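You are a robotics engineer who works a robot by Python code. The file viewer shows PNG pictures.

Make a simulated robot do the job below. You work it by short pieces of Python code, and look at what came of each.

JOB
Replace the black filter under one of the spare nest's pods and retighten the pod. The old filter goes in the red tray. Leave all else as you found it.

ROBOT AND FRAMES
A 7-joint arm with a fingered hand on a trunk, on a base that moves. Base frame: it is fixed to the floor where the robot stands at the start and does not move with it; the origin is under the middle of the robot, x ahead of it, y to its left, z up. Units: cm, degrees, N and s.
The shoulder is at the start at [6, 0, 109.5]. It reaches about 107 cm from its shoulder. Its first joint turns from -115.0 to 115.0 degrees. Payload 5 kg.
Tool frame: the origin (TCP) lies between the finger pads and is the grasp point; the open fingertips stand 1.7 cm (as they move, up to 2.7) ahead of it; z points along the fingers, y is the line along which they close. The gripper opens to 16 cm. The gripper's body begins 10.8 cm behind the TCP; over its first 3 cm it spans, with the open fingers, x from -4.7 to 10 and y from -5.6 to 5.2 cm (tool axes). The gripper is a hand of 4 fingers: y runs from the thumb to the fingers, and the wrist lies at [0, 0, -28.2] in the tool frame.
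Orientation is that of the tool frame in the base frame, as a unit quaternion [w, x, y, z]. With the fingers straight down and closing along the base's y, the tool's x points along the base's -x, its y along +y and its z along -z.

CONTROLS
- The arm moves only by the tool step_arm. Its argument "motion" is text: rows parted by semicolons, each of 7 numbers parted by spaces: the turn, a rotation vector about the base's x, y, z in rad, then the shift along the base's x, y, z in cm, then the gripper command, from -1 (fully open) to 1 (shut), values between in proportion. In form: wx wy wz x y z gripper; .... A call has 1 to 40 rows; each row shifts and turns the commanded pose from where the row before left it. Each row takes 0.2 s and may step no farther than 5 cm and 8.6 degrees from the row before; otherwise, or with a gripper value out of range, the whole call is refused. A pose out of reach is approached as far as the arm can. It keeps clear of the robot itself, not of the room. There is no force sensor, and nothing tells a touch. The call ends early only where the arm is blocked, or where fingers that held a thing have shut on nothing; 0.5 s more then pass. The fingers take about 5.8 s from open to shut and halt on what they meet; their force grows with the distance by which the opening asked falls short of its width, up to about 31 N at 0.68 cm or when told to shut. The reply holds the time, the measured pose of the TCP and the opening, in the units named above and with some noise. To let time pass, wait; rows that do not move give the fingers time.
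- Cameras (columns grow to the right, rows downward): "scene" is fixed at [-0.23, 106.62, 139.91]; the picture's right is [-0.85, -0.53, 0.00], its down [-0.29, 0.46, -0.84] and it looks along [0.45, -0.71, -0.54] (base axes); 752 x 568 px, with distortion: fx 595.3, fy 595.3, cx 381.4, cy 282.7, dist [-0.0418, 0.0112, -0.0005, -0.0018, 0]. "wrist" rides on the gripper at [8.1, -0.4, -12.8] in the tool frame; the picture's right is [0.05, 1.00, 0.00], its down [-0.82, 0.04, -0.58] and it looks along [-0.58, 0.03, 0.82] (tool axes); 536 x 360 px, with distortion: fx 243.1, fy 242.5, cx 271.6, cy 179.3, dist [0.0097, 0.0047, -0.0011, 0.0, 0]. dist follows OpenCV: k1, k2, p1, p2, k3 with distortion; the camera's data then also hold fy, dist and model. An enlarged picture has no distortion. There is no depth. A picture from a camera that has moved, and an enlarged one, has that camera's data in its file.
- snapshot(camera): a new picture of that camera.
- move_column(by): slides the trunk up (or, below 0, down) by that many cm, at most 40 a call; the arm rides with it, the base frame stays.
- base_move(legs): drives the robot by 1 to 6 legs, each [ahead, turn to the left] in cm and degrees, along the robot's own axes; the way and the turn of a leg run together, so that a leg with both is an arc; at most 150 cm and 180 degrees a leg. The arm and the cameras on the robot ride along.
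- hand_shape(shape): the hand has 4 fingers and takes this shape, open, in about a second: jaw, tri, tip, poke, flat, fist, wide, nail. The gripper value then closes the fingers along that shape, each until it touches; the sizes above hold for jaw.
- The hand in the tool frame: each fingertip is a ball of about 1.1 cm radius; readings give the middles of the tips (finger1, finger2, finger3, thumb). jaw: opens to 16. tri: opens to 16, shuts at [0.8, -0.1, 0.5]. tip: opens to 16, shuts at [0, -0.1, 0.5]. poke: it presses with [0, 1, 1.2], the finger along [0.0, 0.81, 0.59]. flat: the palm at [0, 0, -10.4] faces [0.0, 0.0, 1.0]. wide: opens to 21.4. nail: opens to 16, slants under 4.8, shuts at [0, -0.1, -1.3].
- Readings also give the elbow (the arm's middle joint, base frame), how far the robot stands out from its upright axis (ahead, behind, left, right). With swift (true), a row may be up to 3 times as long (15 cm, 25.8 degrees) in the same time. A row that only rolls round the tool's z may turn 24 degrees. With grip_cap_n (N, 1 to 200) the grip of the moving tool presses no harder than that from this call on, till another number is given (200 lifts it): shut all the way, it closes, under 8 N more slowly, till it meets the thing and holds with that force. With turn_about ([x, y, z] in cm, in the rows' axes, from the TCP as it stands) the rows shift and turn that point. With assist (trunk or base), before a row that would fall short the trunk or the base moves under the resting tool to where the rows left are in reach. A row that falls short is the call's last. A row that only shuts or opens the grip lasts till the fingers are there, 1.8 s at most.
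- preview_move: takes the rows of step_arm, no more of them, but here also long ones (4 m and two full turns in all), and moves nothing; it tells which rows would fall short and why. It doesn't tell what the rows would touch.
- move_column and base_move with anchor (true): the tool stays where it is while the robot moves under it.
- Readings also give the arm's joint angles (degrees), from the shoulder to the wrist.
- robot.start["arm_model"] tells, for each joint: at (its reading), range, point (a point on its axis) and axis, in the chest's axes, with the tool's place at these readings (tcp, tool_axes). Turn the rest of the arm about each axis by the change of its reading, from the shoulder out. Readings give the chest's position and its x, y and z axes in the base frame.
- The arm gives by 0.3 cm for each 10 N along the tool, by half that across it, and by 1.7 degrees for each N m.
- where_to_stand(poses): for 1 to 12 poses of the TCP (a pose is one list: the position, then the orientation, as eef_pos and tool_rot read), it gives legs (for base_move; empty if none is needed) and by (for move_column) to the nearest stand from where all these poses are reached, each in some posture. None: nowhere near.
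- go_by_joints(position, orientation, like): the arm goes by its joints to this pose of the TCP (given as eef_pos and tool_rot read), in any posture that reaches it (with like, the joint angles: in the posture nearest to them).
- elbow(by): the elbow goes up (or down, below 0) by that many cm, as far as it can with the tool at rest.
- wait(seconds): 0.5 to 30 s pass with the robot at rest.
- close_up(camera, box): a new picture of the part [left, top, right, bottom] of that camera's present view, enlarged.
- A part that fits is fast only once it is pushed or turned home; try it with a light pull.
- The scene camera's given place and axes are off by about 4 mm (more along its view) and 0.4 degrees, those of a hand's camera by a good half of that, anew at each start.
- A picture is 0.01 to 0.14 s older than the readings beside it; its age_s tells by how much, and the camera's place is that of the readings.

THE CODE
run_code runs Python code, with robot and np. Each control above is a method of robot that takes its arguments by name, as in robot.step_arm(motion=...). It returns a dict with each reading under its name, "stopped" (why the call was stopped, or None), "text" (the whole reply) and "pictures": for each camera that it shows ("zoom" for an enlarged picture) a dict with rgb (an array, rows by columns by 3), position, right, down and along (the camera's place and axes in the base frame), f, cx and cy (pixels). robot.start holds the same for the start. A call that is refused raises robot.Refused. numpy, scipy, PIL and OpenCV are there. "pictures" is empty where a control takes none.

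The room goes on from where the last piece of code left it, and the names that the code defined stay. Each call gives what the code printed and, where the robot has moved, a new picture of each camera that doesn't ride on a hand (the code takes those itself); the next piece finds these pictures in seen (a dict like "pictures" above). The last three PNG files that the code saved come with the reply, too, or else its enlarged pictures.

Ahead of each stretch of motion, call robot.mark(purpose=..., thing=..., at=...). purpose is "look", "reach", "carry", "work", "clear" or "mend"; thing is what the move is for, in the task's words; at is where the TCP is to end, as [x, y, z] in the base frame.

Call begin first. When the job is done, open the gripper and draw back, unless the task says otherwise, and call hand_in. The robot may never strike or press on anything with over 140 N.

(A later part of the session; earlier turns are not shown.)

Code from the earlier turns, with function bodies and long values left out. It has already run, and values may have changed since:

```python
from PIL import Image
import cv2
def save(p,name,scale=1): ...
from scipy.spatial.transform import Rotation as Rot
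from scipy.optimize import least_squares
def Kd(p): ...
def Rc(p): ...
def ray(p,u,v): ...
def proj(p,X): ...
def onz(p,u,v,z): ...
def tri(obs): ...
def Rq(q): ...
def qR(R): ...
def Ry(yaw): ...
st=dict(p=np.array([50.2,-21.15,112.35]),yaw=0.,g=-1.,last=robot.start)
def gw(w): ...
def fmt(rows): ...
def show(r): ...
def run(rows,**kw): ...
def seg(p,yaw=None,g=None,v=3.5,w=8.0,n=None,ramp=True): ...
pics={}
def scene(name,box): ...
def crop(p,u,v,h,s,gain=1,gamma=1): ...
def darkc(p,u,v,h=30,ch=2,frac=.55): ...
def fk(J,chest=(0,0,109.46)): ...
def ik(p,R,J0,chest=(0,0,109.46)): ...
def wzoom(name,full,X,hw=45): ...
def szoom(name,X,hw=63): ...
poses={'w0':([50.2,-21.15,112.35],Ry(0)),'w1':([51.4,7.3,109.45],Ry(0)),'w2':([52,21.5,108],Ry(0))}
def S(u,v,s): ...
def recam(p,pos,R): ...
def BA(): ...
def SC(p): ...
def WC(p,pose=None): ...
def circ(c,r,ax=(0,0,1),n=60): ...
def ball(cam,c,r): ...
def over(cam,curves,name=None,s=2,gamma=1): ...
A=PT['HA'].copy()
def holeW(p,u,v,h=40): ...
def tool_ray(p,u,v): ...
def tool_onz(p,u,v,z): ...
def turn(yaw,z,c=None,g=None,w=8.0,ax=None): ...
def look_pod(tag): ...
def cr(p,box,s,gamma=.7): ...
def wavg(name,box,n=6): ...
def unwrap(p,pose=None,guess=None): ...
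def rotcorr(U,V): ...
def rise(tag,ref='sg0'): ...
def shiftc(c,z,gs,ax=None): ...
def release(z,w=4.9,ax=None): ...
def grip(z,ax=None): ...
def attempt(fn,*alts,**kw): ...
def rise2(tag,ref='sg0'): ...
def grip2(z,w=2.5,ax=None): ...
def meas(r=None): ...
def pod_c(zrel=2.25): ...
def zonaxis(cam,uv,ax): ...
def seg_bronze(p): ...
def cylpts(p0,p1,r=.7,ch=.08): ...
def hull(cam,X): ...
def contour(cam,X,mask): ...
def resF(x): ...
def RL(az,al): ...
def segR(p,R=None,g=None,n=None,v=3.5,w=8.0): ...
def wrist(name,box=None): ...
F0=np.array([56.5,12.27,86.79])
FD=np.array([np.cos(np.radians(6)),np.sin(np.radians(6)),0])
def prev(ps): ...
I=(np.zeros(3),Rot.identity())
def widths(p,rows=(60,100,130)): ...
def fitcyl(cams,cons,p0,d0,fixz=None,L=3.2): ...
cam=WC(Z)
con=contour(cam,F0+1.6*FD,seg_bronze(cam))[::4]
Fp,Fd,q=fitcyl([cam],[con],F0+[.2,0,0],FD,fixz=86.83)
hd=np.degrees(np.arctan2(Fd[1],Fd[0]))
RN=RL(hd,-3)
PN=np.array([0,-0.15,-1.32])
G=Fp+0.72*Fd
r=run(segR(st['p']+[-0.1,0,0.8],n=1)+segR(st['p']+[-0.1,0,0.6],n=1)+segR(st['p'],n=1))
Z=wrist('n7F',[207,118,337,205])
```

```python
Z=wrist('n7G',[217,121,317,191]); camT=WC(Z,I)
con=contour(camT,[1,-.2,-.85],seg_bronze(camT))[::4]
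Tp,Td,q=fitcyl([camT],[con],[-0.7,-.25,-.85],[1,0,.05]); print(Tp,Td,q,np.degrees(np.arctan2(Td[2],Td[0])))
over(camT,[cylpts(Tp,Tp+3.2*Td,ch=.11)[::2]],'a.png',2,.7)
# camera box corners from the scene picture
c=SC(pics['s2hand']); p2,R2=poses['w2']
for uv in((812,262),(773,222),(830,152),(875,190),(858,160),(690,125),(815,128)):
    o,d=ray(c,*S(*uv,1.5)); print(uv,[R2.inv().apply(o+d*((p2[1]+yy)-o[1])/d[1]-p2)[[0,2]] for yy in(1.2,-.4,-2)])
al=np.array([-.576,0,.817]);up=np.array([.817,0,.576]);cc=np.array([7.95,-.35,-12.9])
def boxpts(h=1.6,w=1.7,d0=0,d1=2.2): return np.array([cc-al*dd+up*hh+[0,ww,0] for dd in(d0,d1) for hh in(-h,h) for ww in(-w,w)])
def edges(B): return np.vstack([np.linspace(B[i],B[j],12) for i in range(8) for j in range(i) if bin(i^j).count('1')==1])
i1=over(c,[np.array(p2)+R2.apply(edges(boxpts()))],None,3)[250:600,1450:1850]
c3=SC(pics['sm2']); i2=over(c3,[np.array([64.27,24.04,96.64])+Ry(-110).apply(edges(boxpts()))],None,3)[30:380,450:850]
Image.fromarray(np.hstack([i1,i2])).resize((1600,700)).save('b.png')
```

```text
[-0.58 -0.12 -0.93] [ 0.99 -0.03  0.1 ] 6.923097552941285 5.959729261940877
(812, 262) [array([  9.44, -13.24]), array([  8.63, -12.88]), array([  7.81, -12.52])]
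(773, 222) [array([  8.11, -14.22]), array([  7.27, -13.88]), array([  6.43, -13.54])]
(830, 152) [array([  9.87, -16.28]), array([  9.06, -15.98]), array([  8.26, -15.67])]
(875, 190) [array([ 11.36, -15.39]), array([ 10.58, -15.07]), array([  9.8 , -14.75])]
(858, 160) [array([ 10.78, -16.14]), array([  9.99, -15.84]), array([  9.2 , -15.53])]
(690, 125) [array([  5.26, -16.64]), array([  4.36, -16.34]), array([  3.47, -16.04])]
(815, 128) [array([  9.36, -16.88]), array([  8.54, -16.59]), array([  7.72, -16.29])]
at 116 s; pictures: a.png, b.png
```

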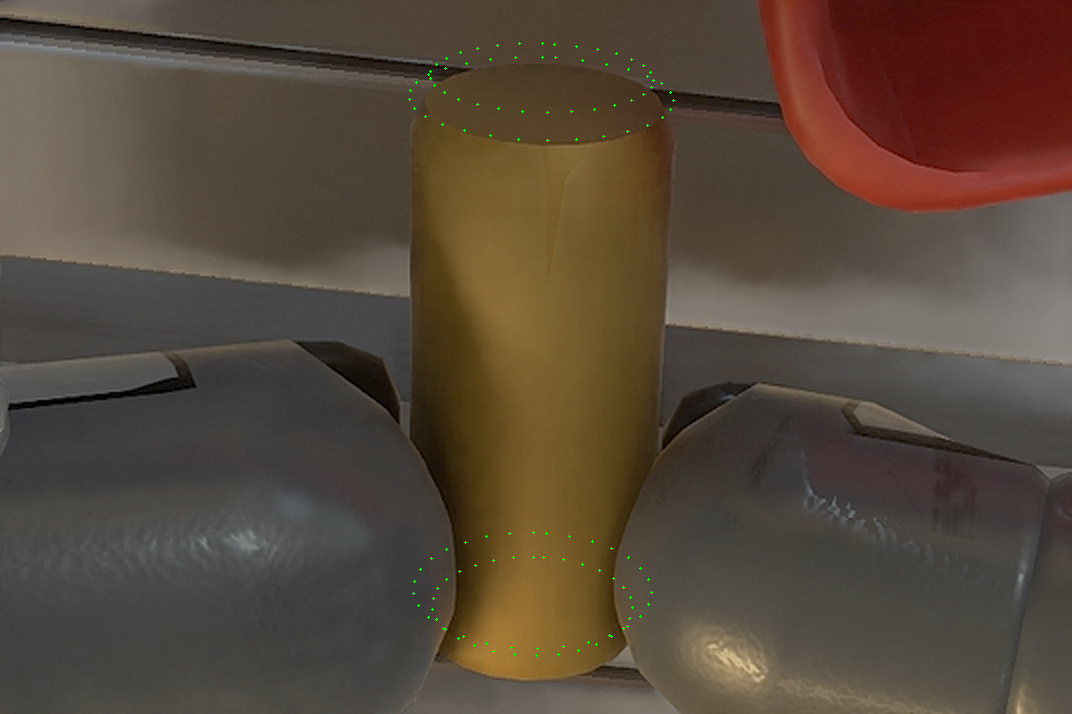

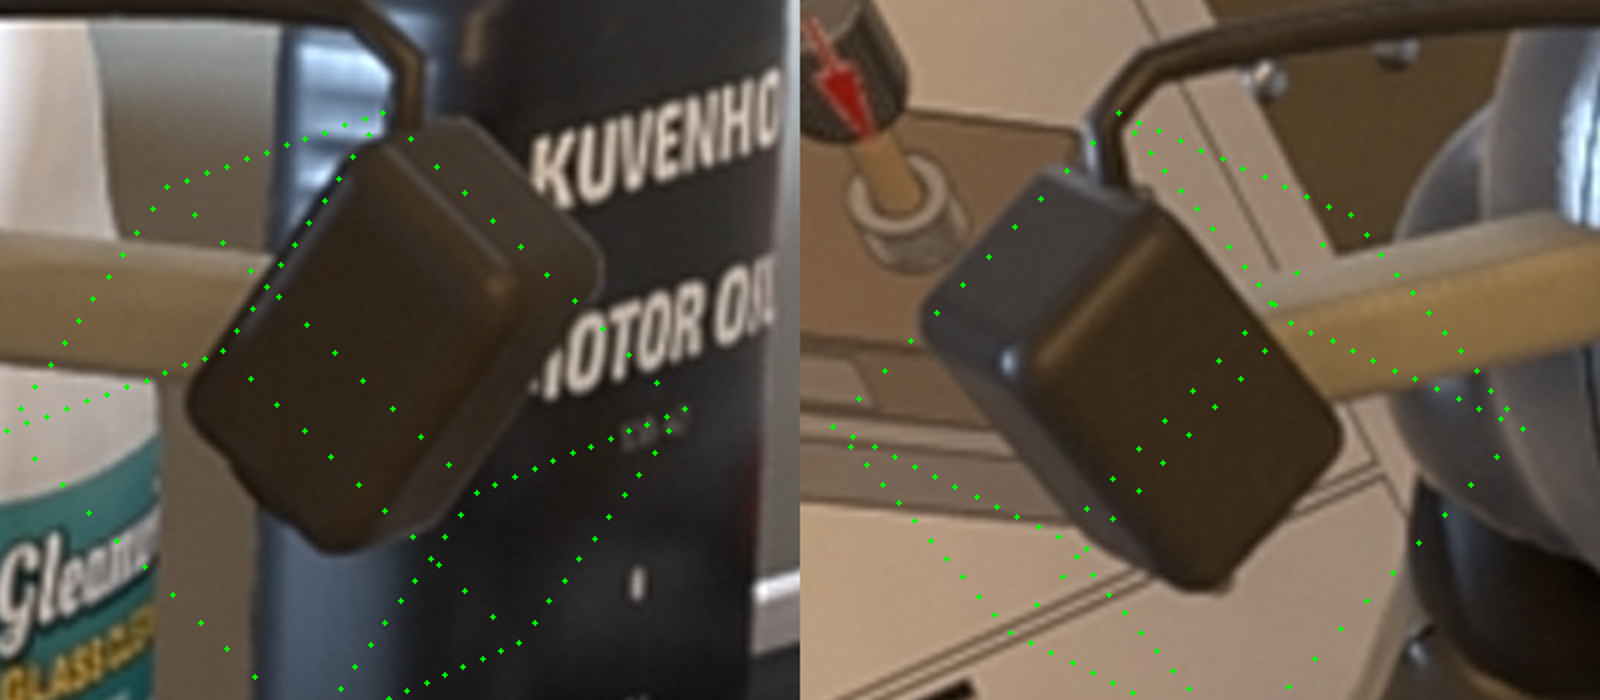

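```python
def fit2(items,p0,d0,prior=None,L=3.2):
    p0=np.array(p0,float);d0=np.array(d0,float)/np.linalg.norm(d0);u=np.cross(d0,[0,0,1] if abs(d0[2])<.8 else [1,0,0]);u/=np.linalg.norm(u);v=np.cross(d0,u)
    def un(x):
        x=x-1;d=d0+u*x[3]*.3+v*x[4]*.3;return p0+x[:3],d/np.linalg.norm(d),.62+x[5]*.1
    def res(x):
        p,d,rf=un(x);X=np.vstack([circ(p,rf,d),circ(p+.14*d,.695,d),circ(p+(L-.14)*d,.695,d),circ(p+L*d,rf,d)]);o=[]
        for cam,kind,pts in items:
            h=hull(cam,X if kind=='sil' else X[:60] if kind=='top' else X[-60:]);o+=[cv2.pointPolygonTest(h,(float(a),float(b)),True) for a,b in pts]
        return np.r_[o,(x-1)*(prior or .3)]
    o=least_squares(res,np.ones(6),diff_step=3e-3);return (*un(o.x),np.sqrt(np.mean(o.fun**2)))
S2=lambda L,s=2:[S(u,v,s) for u,v in L]
Tp,Td,rf,q=fit2([(camT,'sil',S2([(412,135),(411,250),(411,400),(674,130),(668,270),(661,420),(530,680),(470,670),(590,668)])),(camT,'bot',S2([(545,64),(548,145),(425,103),(664,106)]))],[-0.7,-.15,-.85],[1,-.03,.05],prior=2)
print(Tp,Td,rf,q,np.degrees(np.arctan2(Td[2],Td[0])),Tp+3.2*Td)
TE=Tp+3.2*Td
ZS=90.67
RI=RL(-55,72)
d=RI.apply(Td); ly=RI.apply([0,1,0]); RI=Rot.from_rotvec(np.cross([0,0,-1],ly)*-(d@ly))*RI; print('filter dir',RI.apply(Td),np.degrees(np.arccos(-RI.apply(Td)[2])))
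HP=dict(cam1=[9.2,.5,-13],cam1b=[9.2,-1.3,-13],cam2=[10.5,.5,-15.1],cam2b=[10.5,-1.3,-15.1],f1=[3,10,.4],f3=[-3,11,-.3],f1k=[3,8,-6],thk=[0,-7.5,-5.5],end=TE,body=[5,0,-12],bodyT=[4,-5,-12],wr=[0,0,-28.2])
way=[(st['p'].copy(),st['R']),(st['p']+[-.5,0,5.5],st['R'])]
from scipy.spatial.transform import Slerp
sl=Slerp([0,1],Rot.concatenate([st['R'],RI]))
way+=[(np.array([52.5,14.8,95.6]),sl(.45)),(np.r_[A[:2],ZS+3.2]-RI.apply(TE),RI),(np.r_[A[:2],ZS+0.8]-RI.apply(TE),RI),(np.r_[A[:2],ZS-0.75]-RI.apply(TE),RI)]
for (p,R),(p1,R1) in zip(way[1:-1],way[2:]):
    for s in (.5,1):
        Rr=Slerp([0,1],Rot.concatenate([R,R1]))(s);pp=p+(p1-p)*s
        print(' '.join('%s(%.0f,%.0f,%.1f)'%(k,*(pp+Rr.apply(v))) for k,v in HP.items()))
print(prev(way[1:]))
```

```text
[-0.67 -0.14 -0.99] [ 1.   -0.02  0.07] 0.6253469340509183 0.4630305199016822 4.246823334173447 [ 2.52 -0.19 -0.75]
filter dir [ 0.14 -0.19 -0.97] 13.751184409374886
cam1(66,10,104.6) cam1b(66,12,104.8) cam2(68,10,106.3) cam2b(68,12,106.5) f1(56,3,91.8) f3(51,3,93.7) f1k(58,5,98.3) thk(57,20,100.4) end(57,13,94.3) body(62,11,104.6) bodyT(62,16,105.4) wr(61,9,121.4)
cam1(66,8,101.9) cam1b(66,10,102.2) cam2(67,7,103.0) cam2b(68,9,103.3) f1(51,5,92.0) f3(46,5,95.4) f1k(55,5,97.8) thk(57,20,101.6) end(55,14,95.0) body(62,10,103.2) bodyT(63,15,104.6) wr(64,6,119.5)
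cam1(62,6,96.4) cam1b(63,7,96.7) cam2(64,4,96.7) cam2b(65,6,96.9) f1(45,8,91.9) f3(42,9,96.9) f1k(50,6,96.0) thk(58,19,100.2) end(52,15,94.3) body(59,8,99.2) bodyT(62,12,100.6) wr(66,0,112.9)
cam1(56,5,91.3) cam1b(57,6,91.3) cam2(57,3,90.7) cam2b(58,4,90.7) f1(39,11,93.2) f3(38,12,99.2) f1k(45,8,95.2) thk(57,18,97.6) end(48,17,93.9) body(55,7,95.0) bodyT(59,10,95.9) wr(63,-4,104.8)
cam1(56,5,90.1) cam1b(57,6,90.1) cam2(57,3,89.5) cam2b(58,4,89.5) f1(39,11,92.0) f3(38,12,98.0) f1k(45,8,94.0) thk(57,18,96.4) end(48,17,92.7) body(55,7,93.8) bodyT(59,10,94.7) wr(63,-4,103.6)
cam1(56,5,88.9) cam1b(57,6,88.9) cam2(57,3,88.3) cam2b(58,4,88.3) f1(39,11,90.8) f3(38,12,96.8) f1k(45,8,92.8) thk(57,18,95.2) end(48,17,91.5) body(55,7,92.6) bodyT(59,10,93.5) wr(63,-4,102.4)
cam1(56,5,88.1) cam1b(57,6,88.1) cam2(57,3,87.6) cam2b(58,4,87.5) f1(39,11,90.1) f3(38,12,96.0) f1k(45,8,92.0) thk(57,18,94.4) end(48,17,90.7) body(55,7,91.8) bodyT(59,10,92.7) wr(63,-4,101.6)
cam1(56,5,87.4) cam1b(57,6,87.3) cam2(57,3,86.8) cam2b(58,4,86.8) f1(39,11,89.3) f3(38,12,95.2) f1k(45,8,91.2) thk(57,18,93.7) end(48,17,89.9) body(55,7,91.0) bodyT(59,10,91.9) wr(63,-4,100.8)
every row is in reach
fingertips at the last pose, as now bent (base frame): [[39.2, 11.1, 89.4], [46.8, 16.1, 92.5], [37.9, 11.8, 95.3], [49.5, 17.7, 92.5]]
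at 116 s; pictures: scene
```

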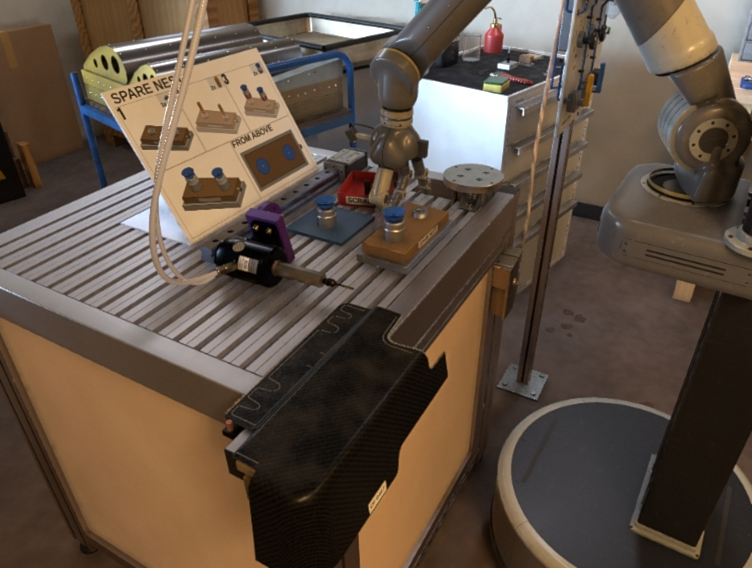

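```python
rows=segR(st['p']+[-.7,0,2.0],n=2)+segR(way[1][0]+[-.5,0,0],n=2)+segR(*way[2],w=6.5)+segR(*way[3],w=6.5)+segR(*way[4],n=4)
r=run(rows)
print(meas()-st['p'],np.degrees((Rq(r['tool_rot'])*st['R'].inv()).as_rotvec()))
def look_ins(tag):
    F=wrist(tag); Z=wrist(tag+'Z',[192,92,342,192]); Image.fromarray(cr(Z,(0,0,536,357),3,.7)).save('a.png')
    Sx=szoom('s'+tag,[*A[:2],92.2],40); Image.fromarray(cr(Sx,(0,0,752,567),2,.8)).save('b.png'); save(szoom('s'+tag+'W',[52,10,91],110),'c.png',1.5)
look_ins('i0'); wrist('i0G',[217,121,317,191]);
```

```text
t 121.1 stop None pos [47.26, 17.8, 93.58] yaw/tilt [101.16  33.53  68.35] w 0.84 
  J [0.1, 48.1, -5.3, 97.6, 8.9, 120.3, 74.1] elbow [37.44, -0.45, 132.22] 
  tips [[2.99, 10.05, 0.23], [0.03, 1.24, -1.19], [-2.94, 11.12, -0.43], [0.02, -1.83, -1.41]]
[-0.1   0.08 -0.09] [-0.04  0.19  0.11]
at 121 s; pictures: scene, a.png, b.png, c.png
```

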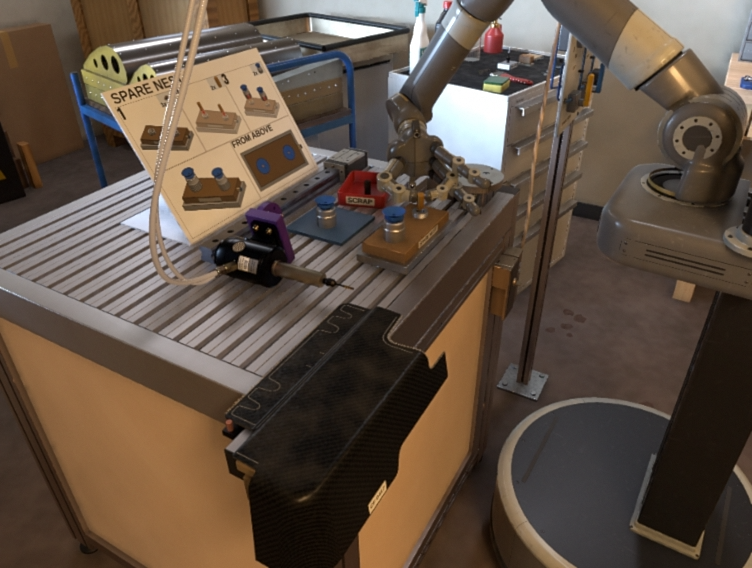

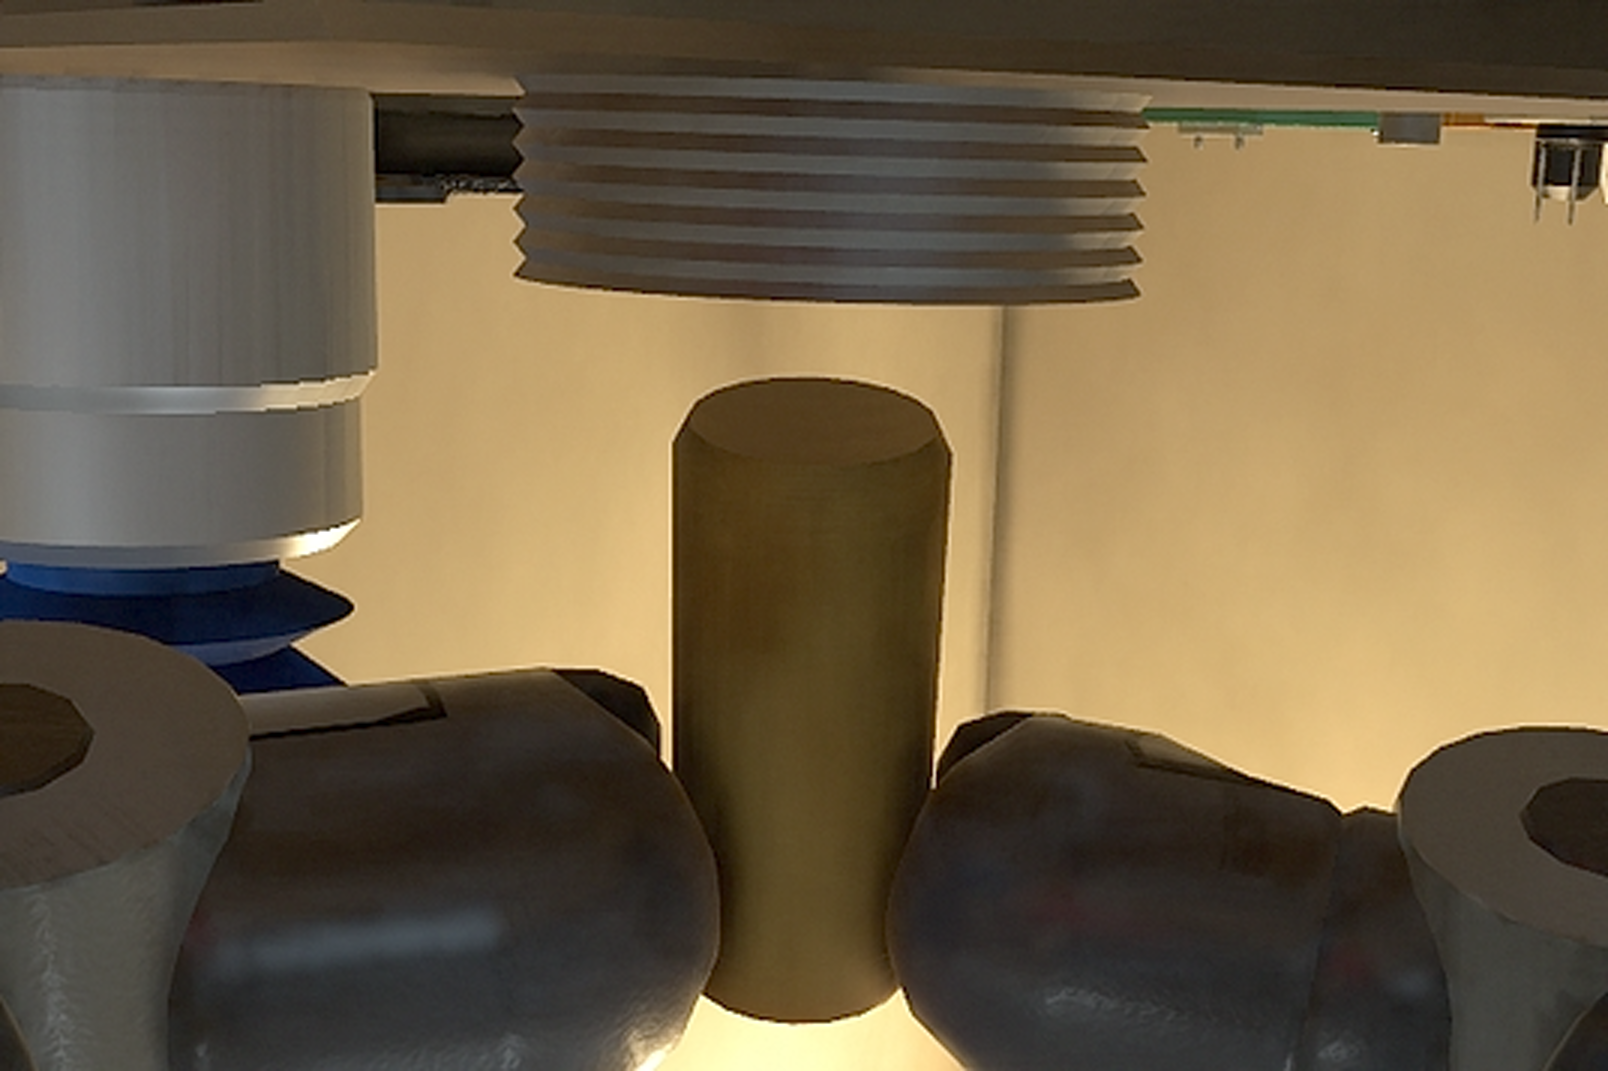

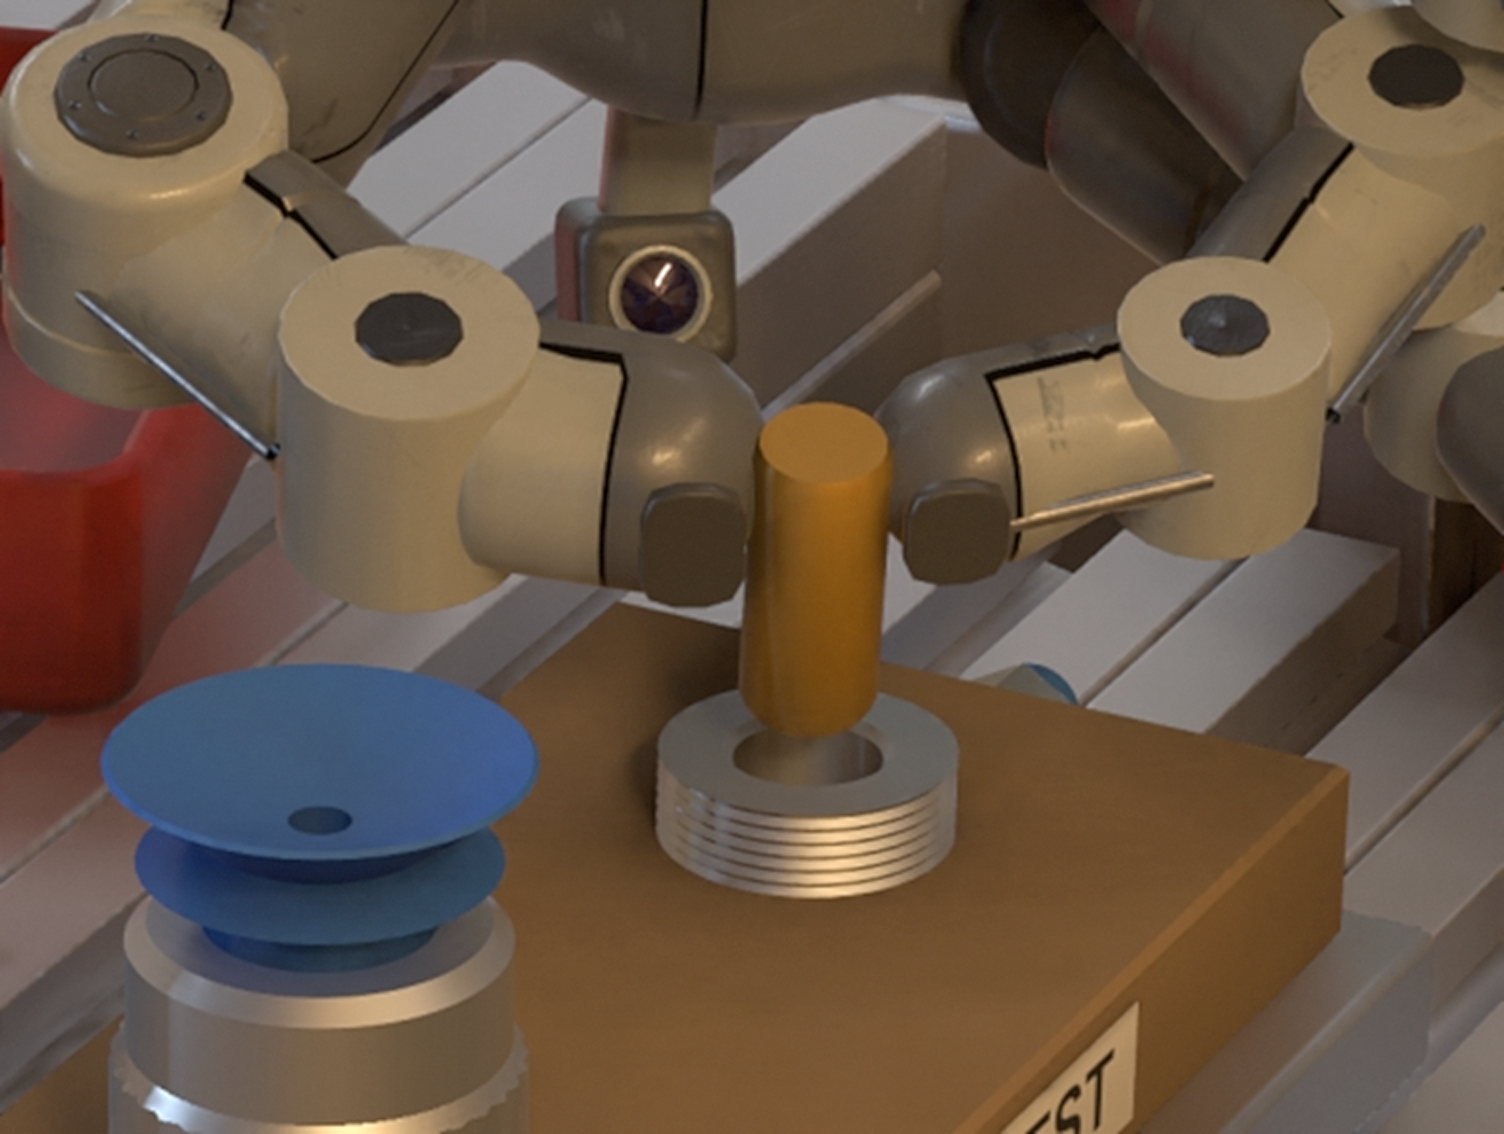

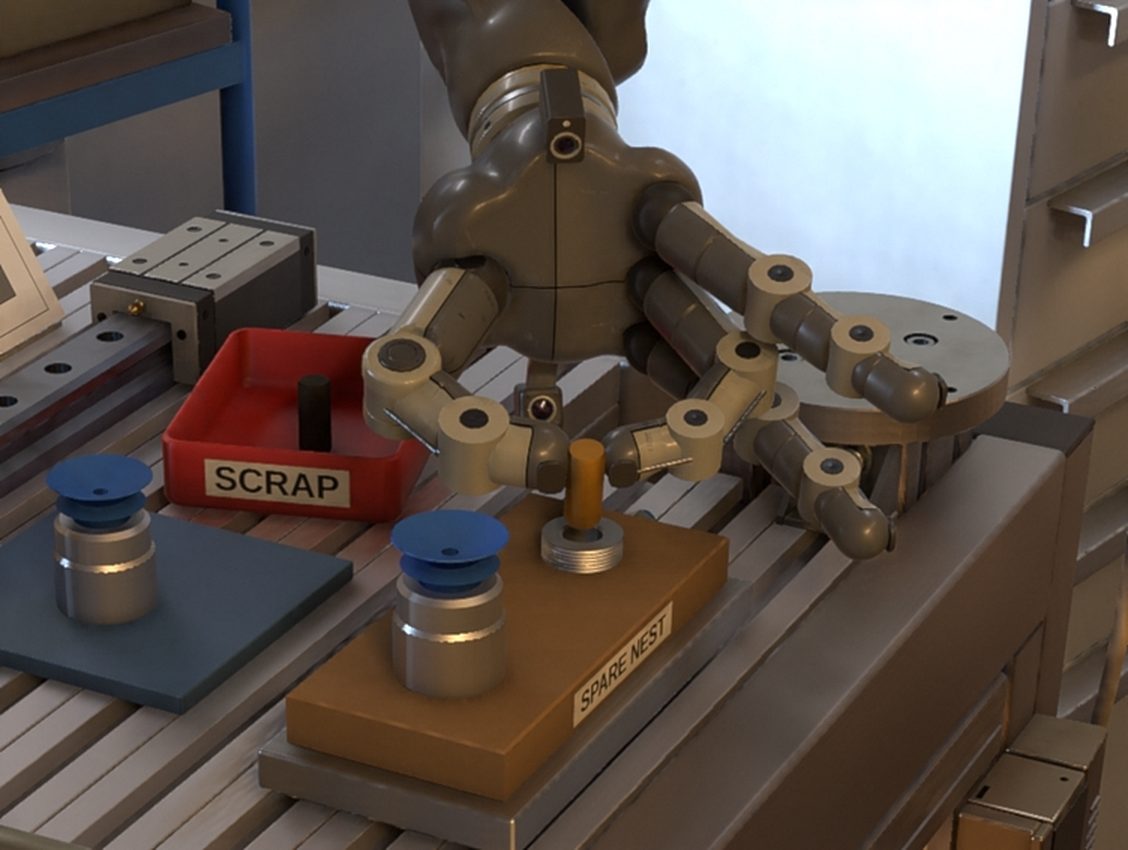

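```python
ST=np.r_[A[:2],ZS]
def anchor(cam,X,uv):
    o,d=ray(cam,*uv); q=dict(cam); e=(X-o)-d*((X-o)@d); q['position']=o+e; return q,e
cw,e1=anchor(WC(pics['i0Z'],(meas(),st['R'])),ST,S(827,285.5,3)); cs,e2=anchor(SC(pics['si0']),ST,S(808,751,2)); print(e1,e2)
print('stud width px',np.ptp(proj(cw,circ(ST,1.5))[:,0])*3,np.ptp(proj(cs,circ(ST,1.5))[:,0])*2)
items=[(cw,'sil',S2([(672,445),(672,600),(673,750),(952,460),(945,600),(935,770),(800,1023),(730,1011),(870,1009)],3)),(cw,'bot',S2([(812,377),(815,467),(688,420),(938,426)],3)),
       (cs,'sil',S2([(745,560),(739,680),(885,560),(879,680),(808,737),(770,729),(848,729)])),(cs,'top',S2([(824,402),(824,483),(759,441),(888,444)]))]
p,d,rf,q=fit2(items,meas()+RI.apply(Tp),RI.apply(Td)); print(p,d,rf,q,'tilt',np.degrees(np.arccos(-d[2])))
print('end rel stud',p+3.2*d-ST,' predicted',meas()+RI.apply(TE)-ST)
u_az=np.array([np.cos(np.radians(-55)),np.sin(np.radians(-55)),0]); u_l=np.cross([0,0,1],u_az); print('along az',(p+3.2*d-ST)@u_az,d@u_az,'lat',(p+3.2*d-ST)@u_l,d@u_l)
print('camera',meas()+RI.apply([10.5,0,-15.1]))
```

```text
[ 0.07  0.05 -0.06] [ 0.   -0.01  0.02]
stud width px 619.5165567785236 299.13378601076033
[47.84 17.28 94.43] [ 0.14 -0.2  -0.97] 0.6257680358935582 0.47236145626838943 tilt 14.165385449017721
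end rel stud [-0.03  0.12  0.66]  predicted [-0.1   0.08  0.71]
along az -0.11619596538120999 0.24472136241736114 lat 0.04448456439913496 0.00038323158054704375
camera [57.26  3.26 88.24]
at 121 s; pictures: none, as the robot has not moved
```

```python
corr=(0.07+0.116)*u_az-0.05*u_l
p0=st['p'].copy()
r=run(segR(p0+corr+[0,0,-0.35],n=2)+segR(p0+corr+0.04*u_az+[0,0,-1.33],n=6))
print(meas()-st['p'],np.degrees((Rq(r['tool_rot'])*st['R'].inv()).as_rotvec()))
look_ins('i1')
```

```text
t 123.0 stop None pos [47.38, 17.51, 92.24] yaw/tilt [101.18  33.46  68.42] w 0.84 
  J [0.2, 49.6, -5.5, 97.0, 9.2, 119.6, 73.6] elbow [37.93, -0.66, 131.72] 
  tips [[2.99, 10.05, 0.23], [0.03, 1.24, -1.19], [-2.94, 11.12, -0.43], [0.02, -1.83, -1.41]]
[-0.07  0.01 -0.06] [0.05 0.15 0.05]
at 123 s; pictures: scene, a.png, b.png, c.png
```

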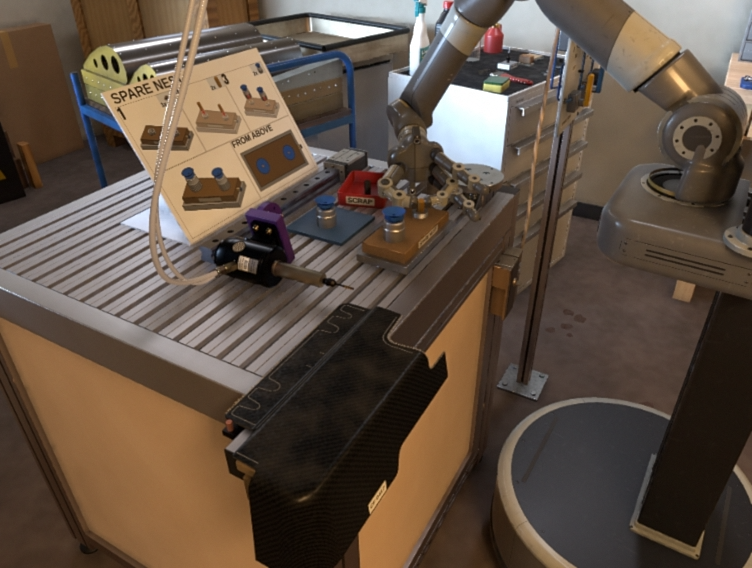

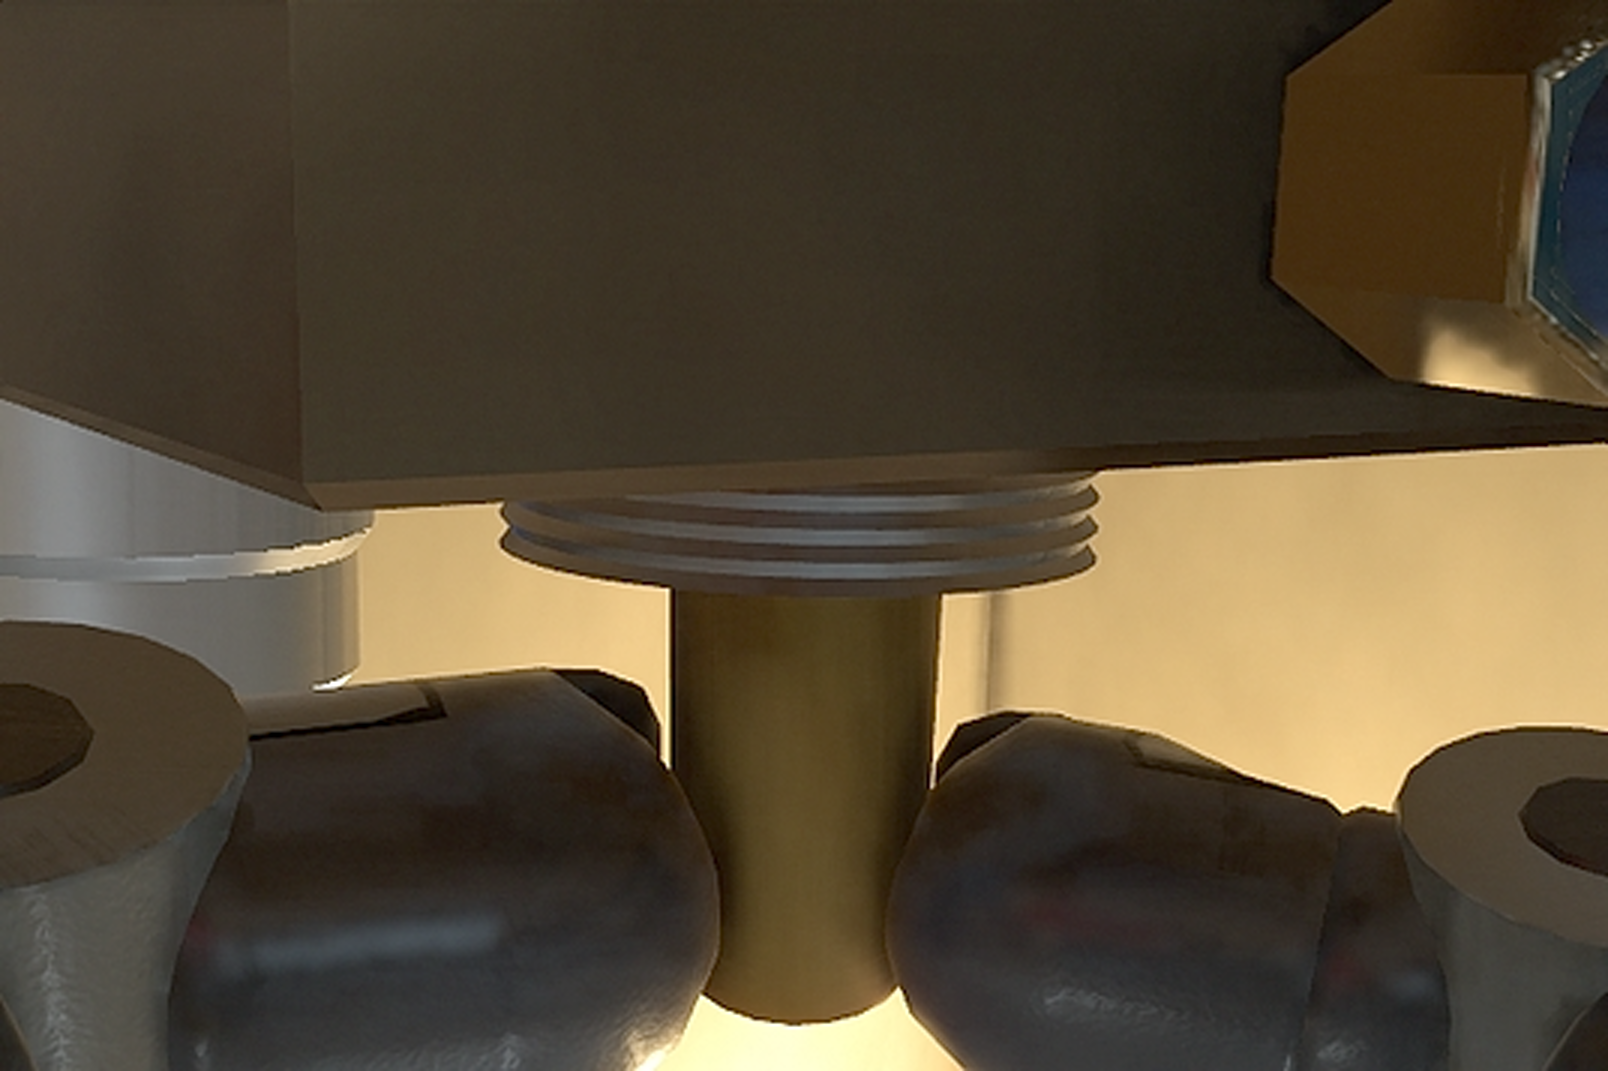

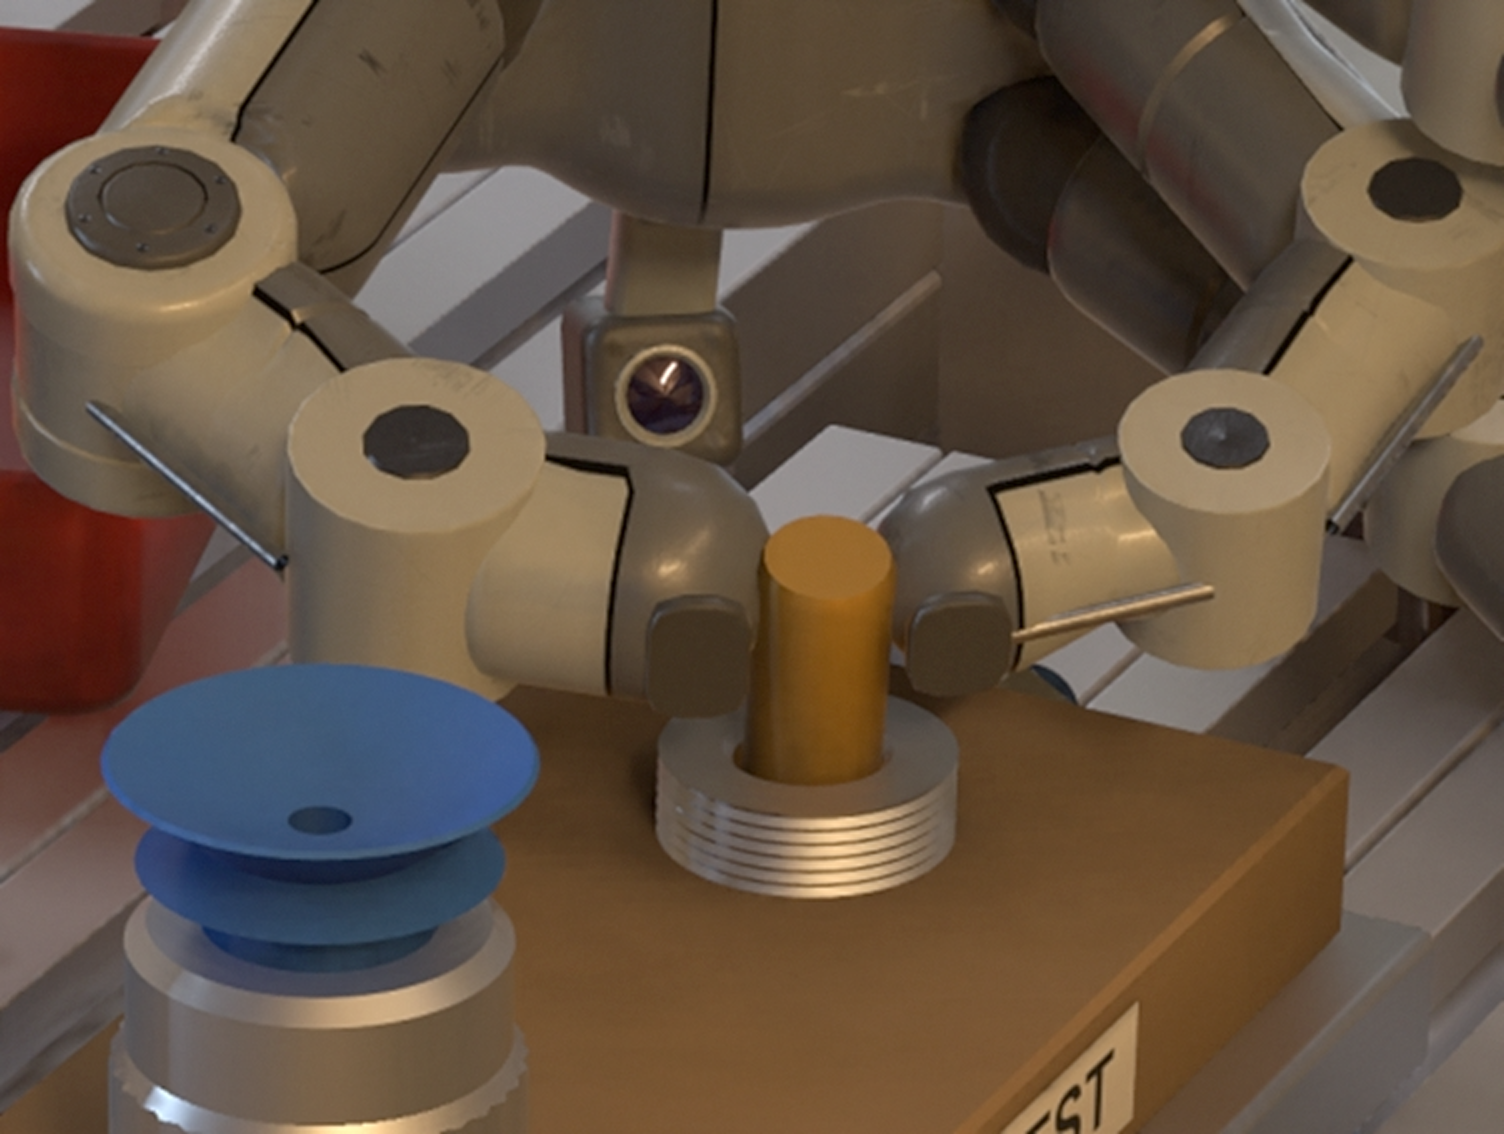

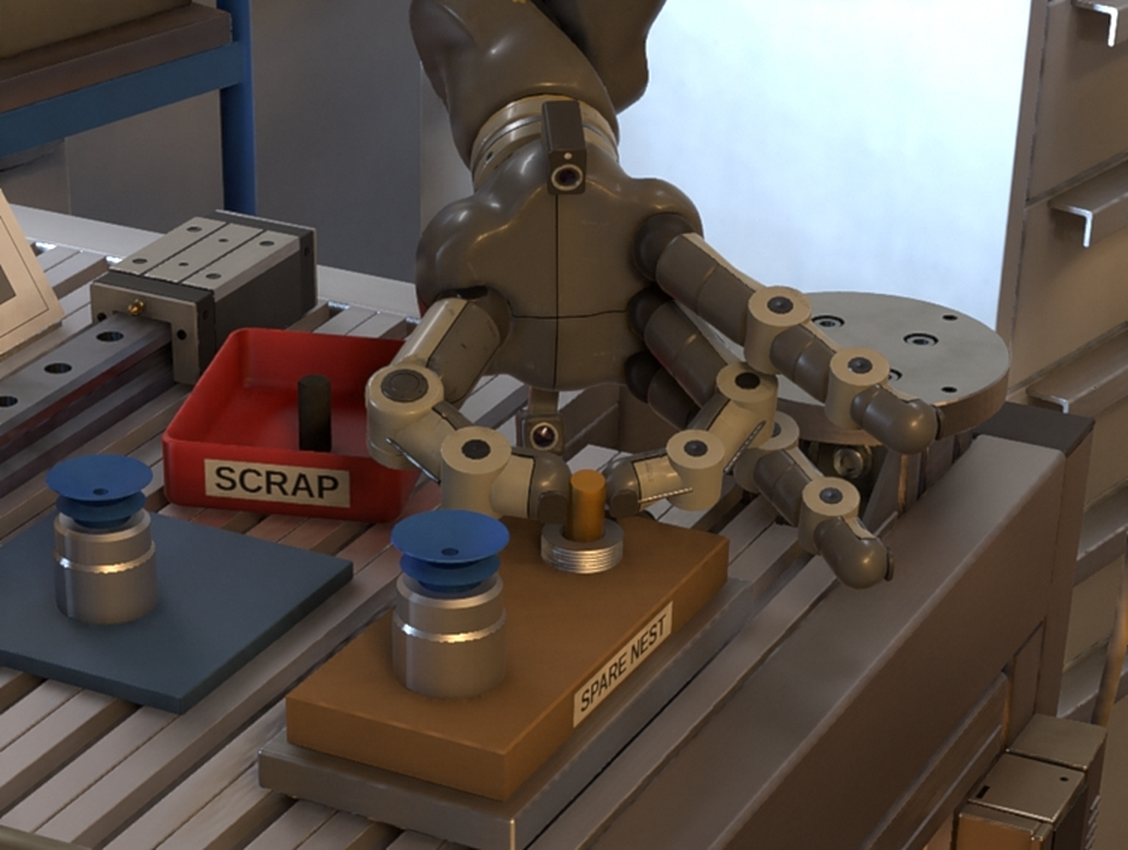

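```python
robot.mark(purpose='work',thing='new filter (press home)',at=[48.32,16.52,90.8])
r=run(segR(st['p'],g=gw(1.6),n=1)+segR(st['p'],g=gw(2.6),n=1))
look_ins('i2')
```

```text
t 124.7 stop None pos [47.35, 17.52, 92.26] yaw/tilt [101.04  33.3   68.54] w 2.52 
  J [0.2, 49.6, -5.5, 97.1, 9.2, 119.6, 73.6] elbow [37.93, -0.66, 131.72] 
  tips [[3.03, 12.41, -1.48], [-0.03, 2.37, -1.18], [-2.94, 12.34, -1.39], [0.07, -2.58, -1.44]]
at 125 s; pictures: scene, a.png, b.png, c.png
```

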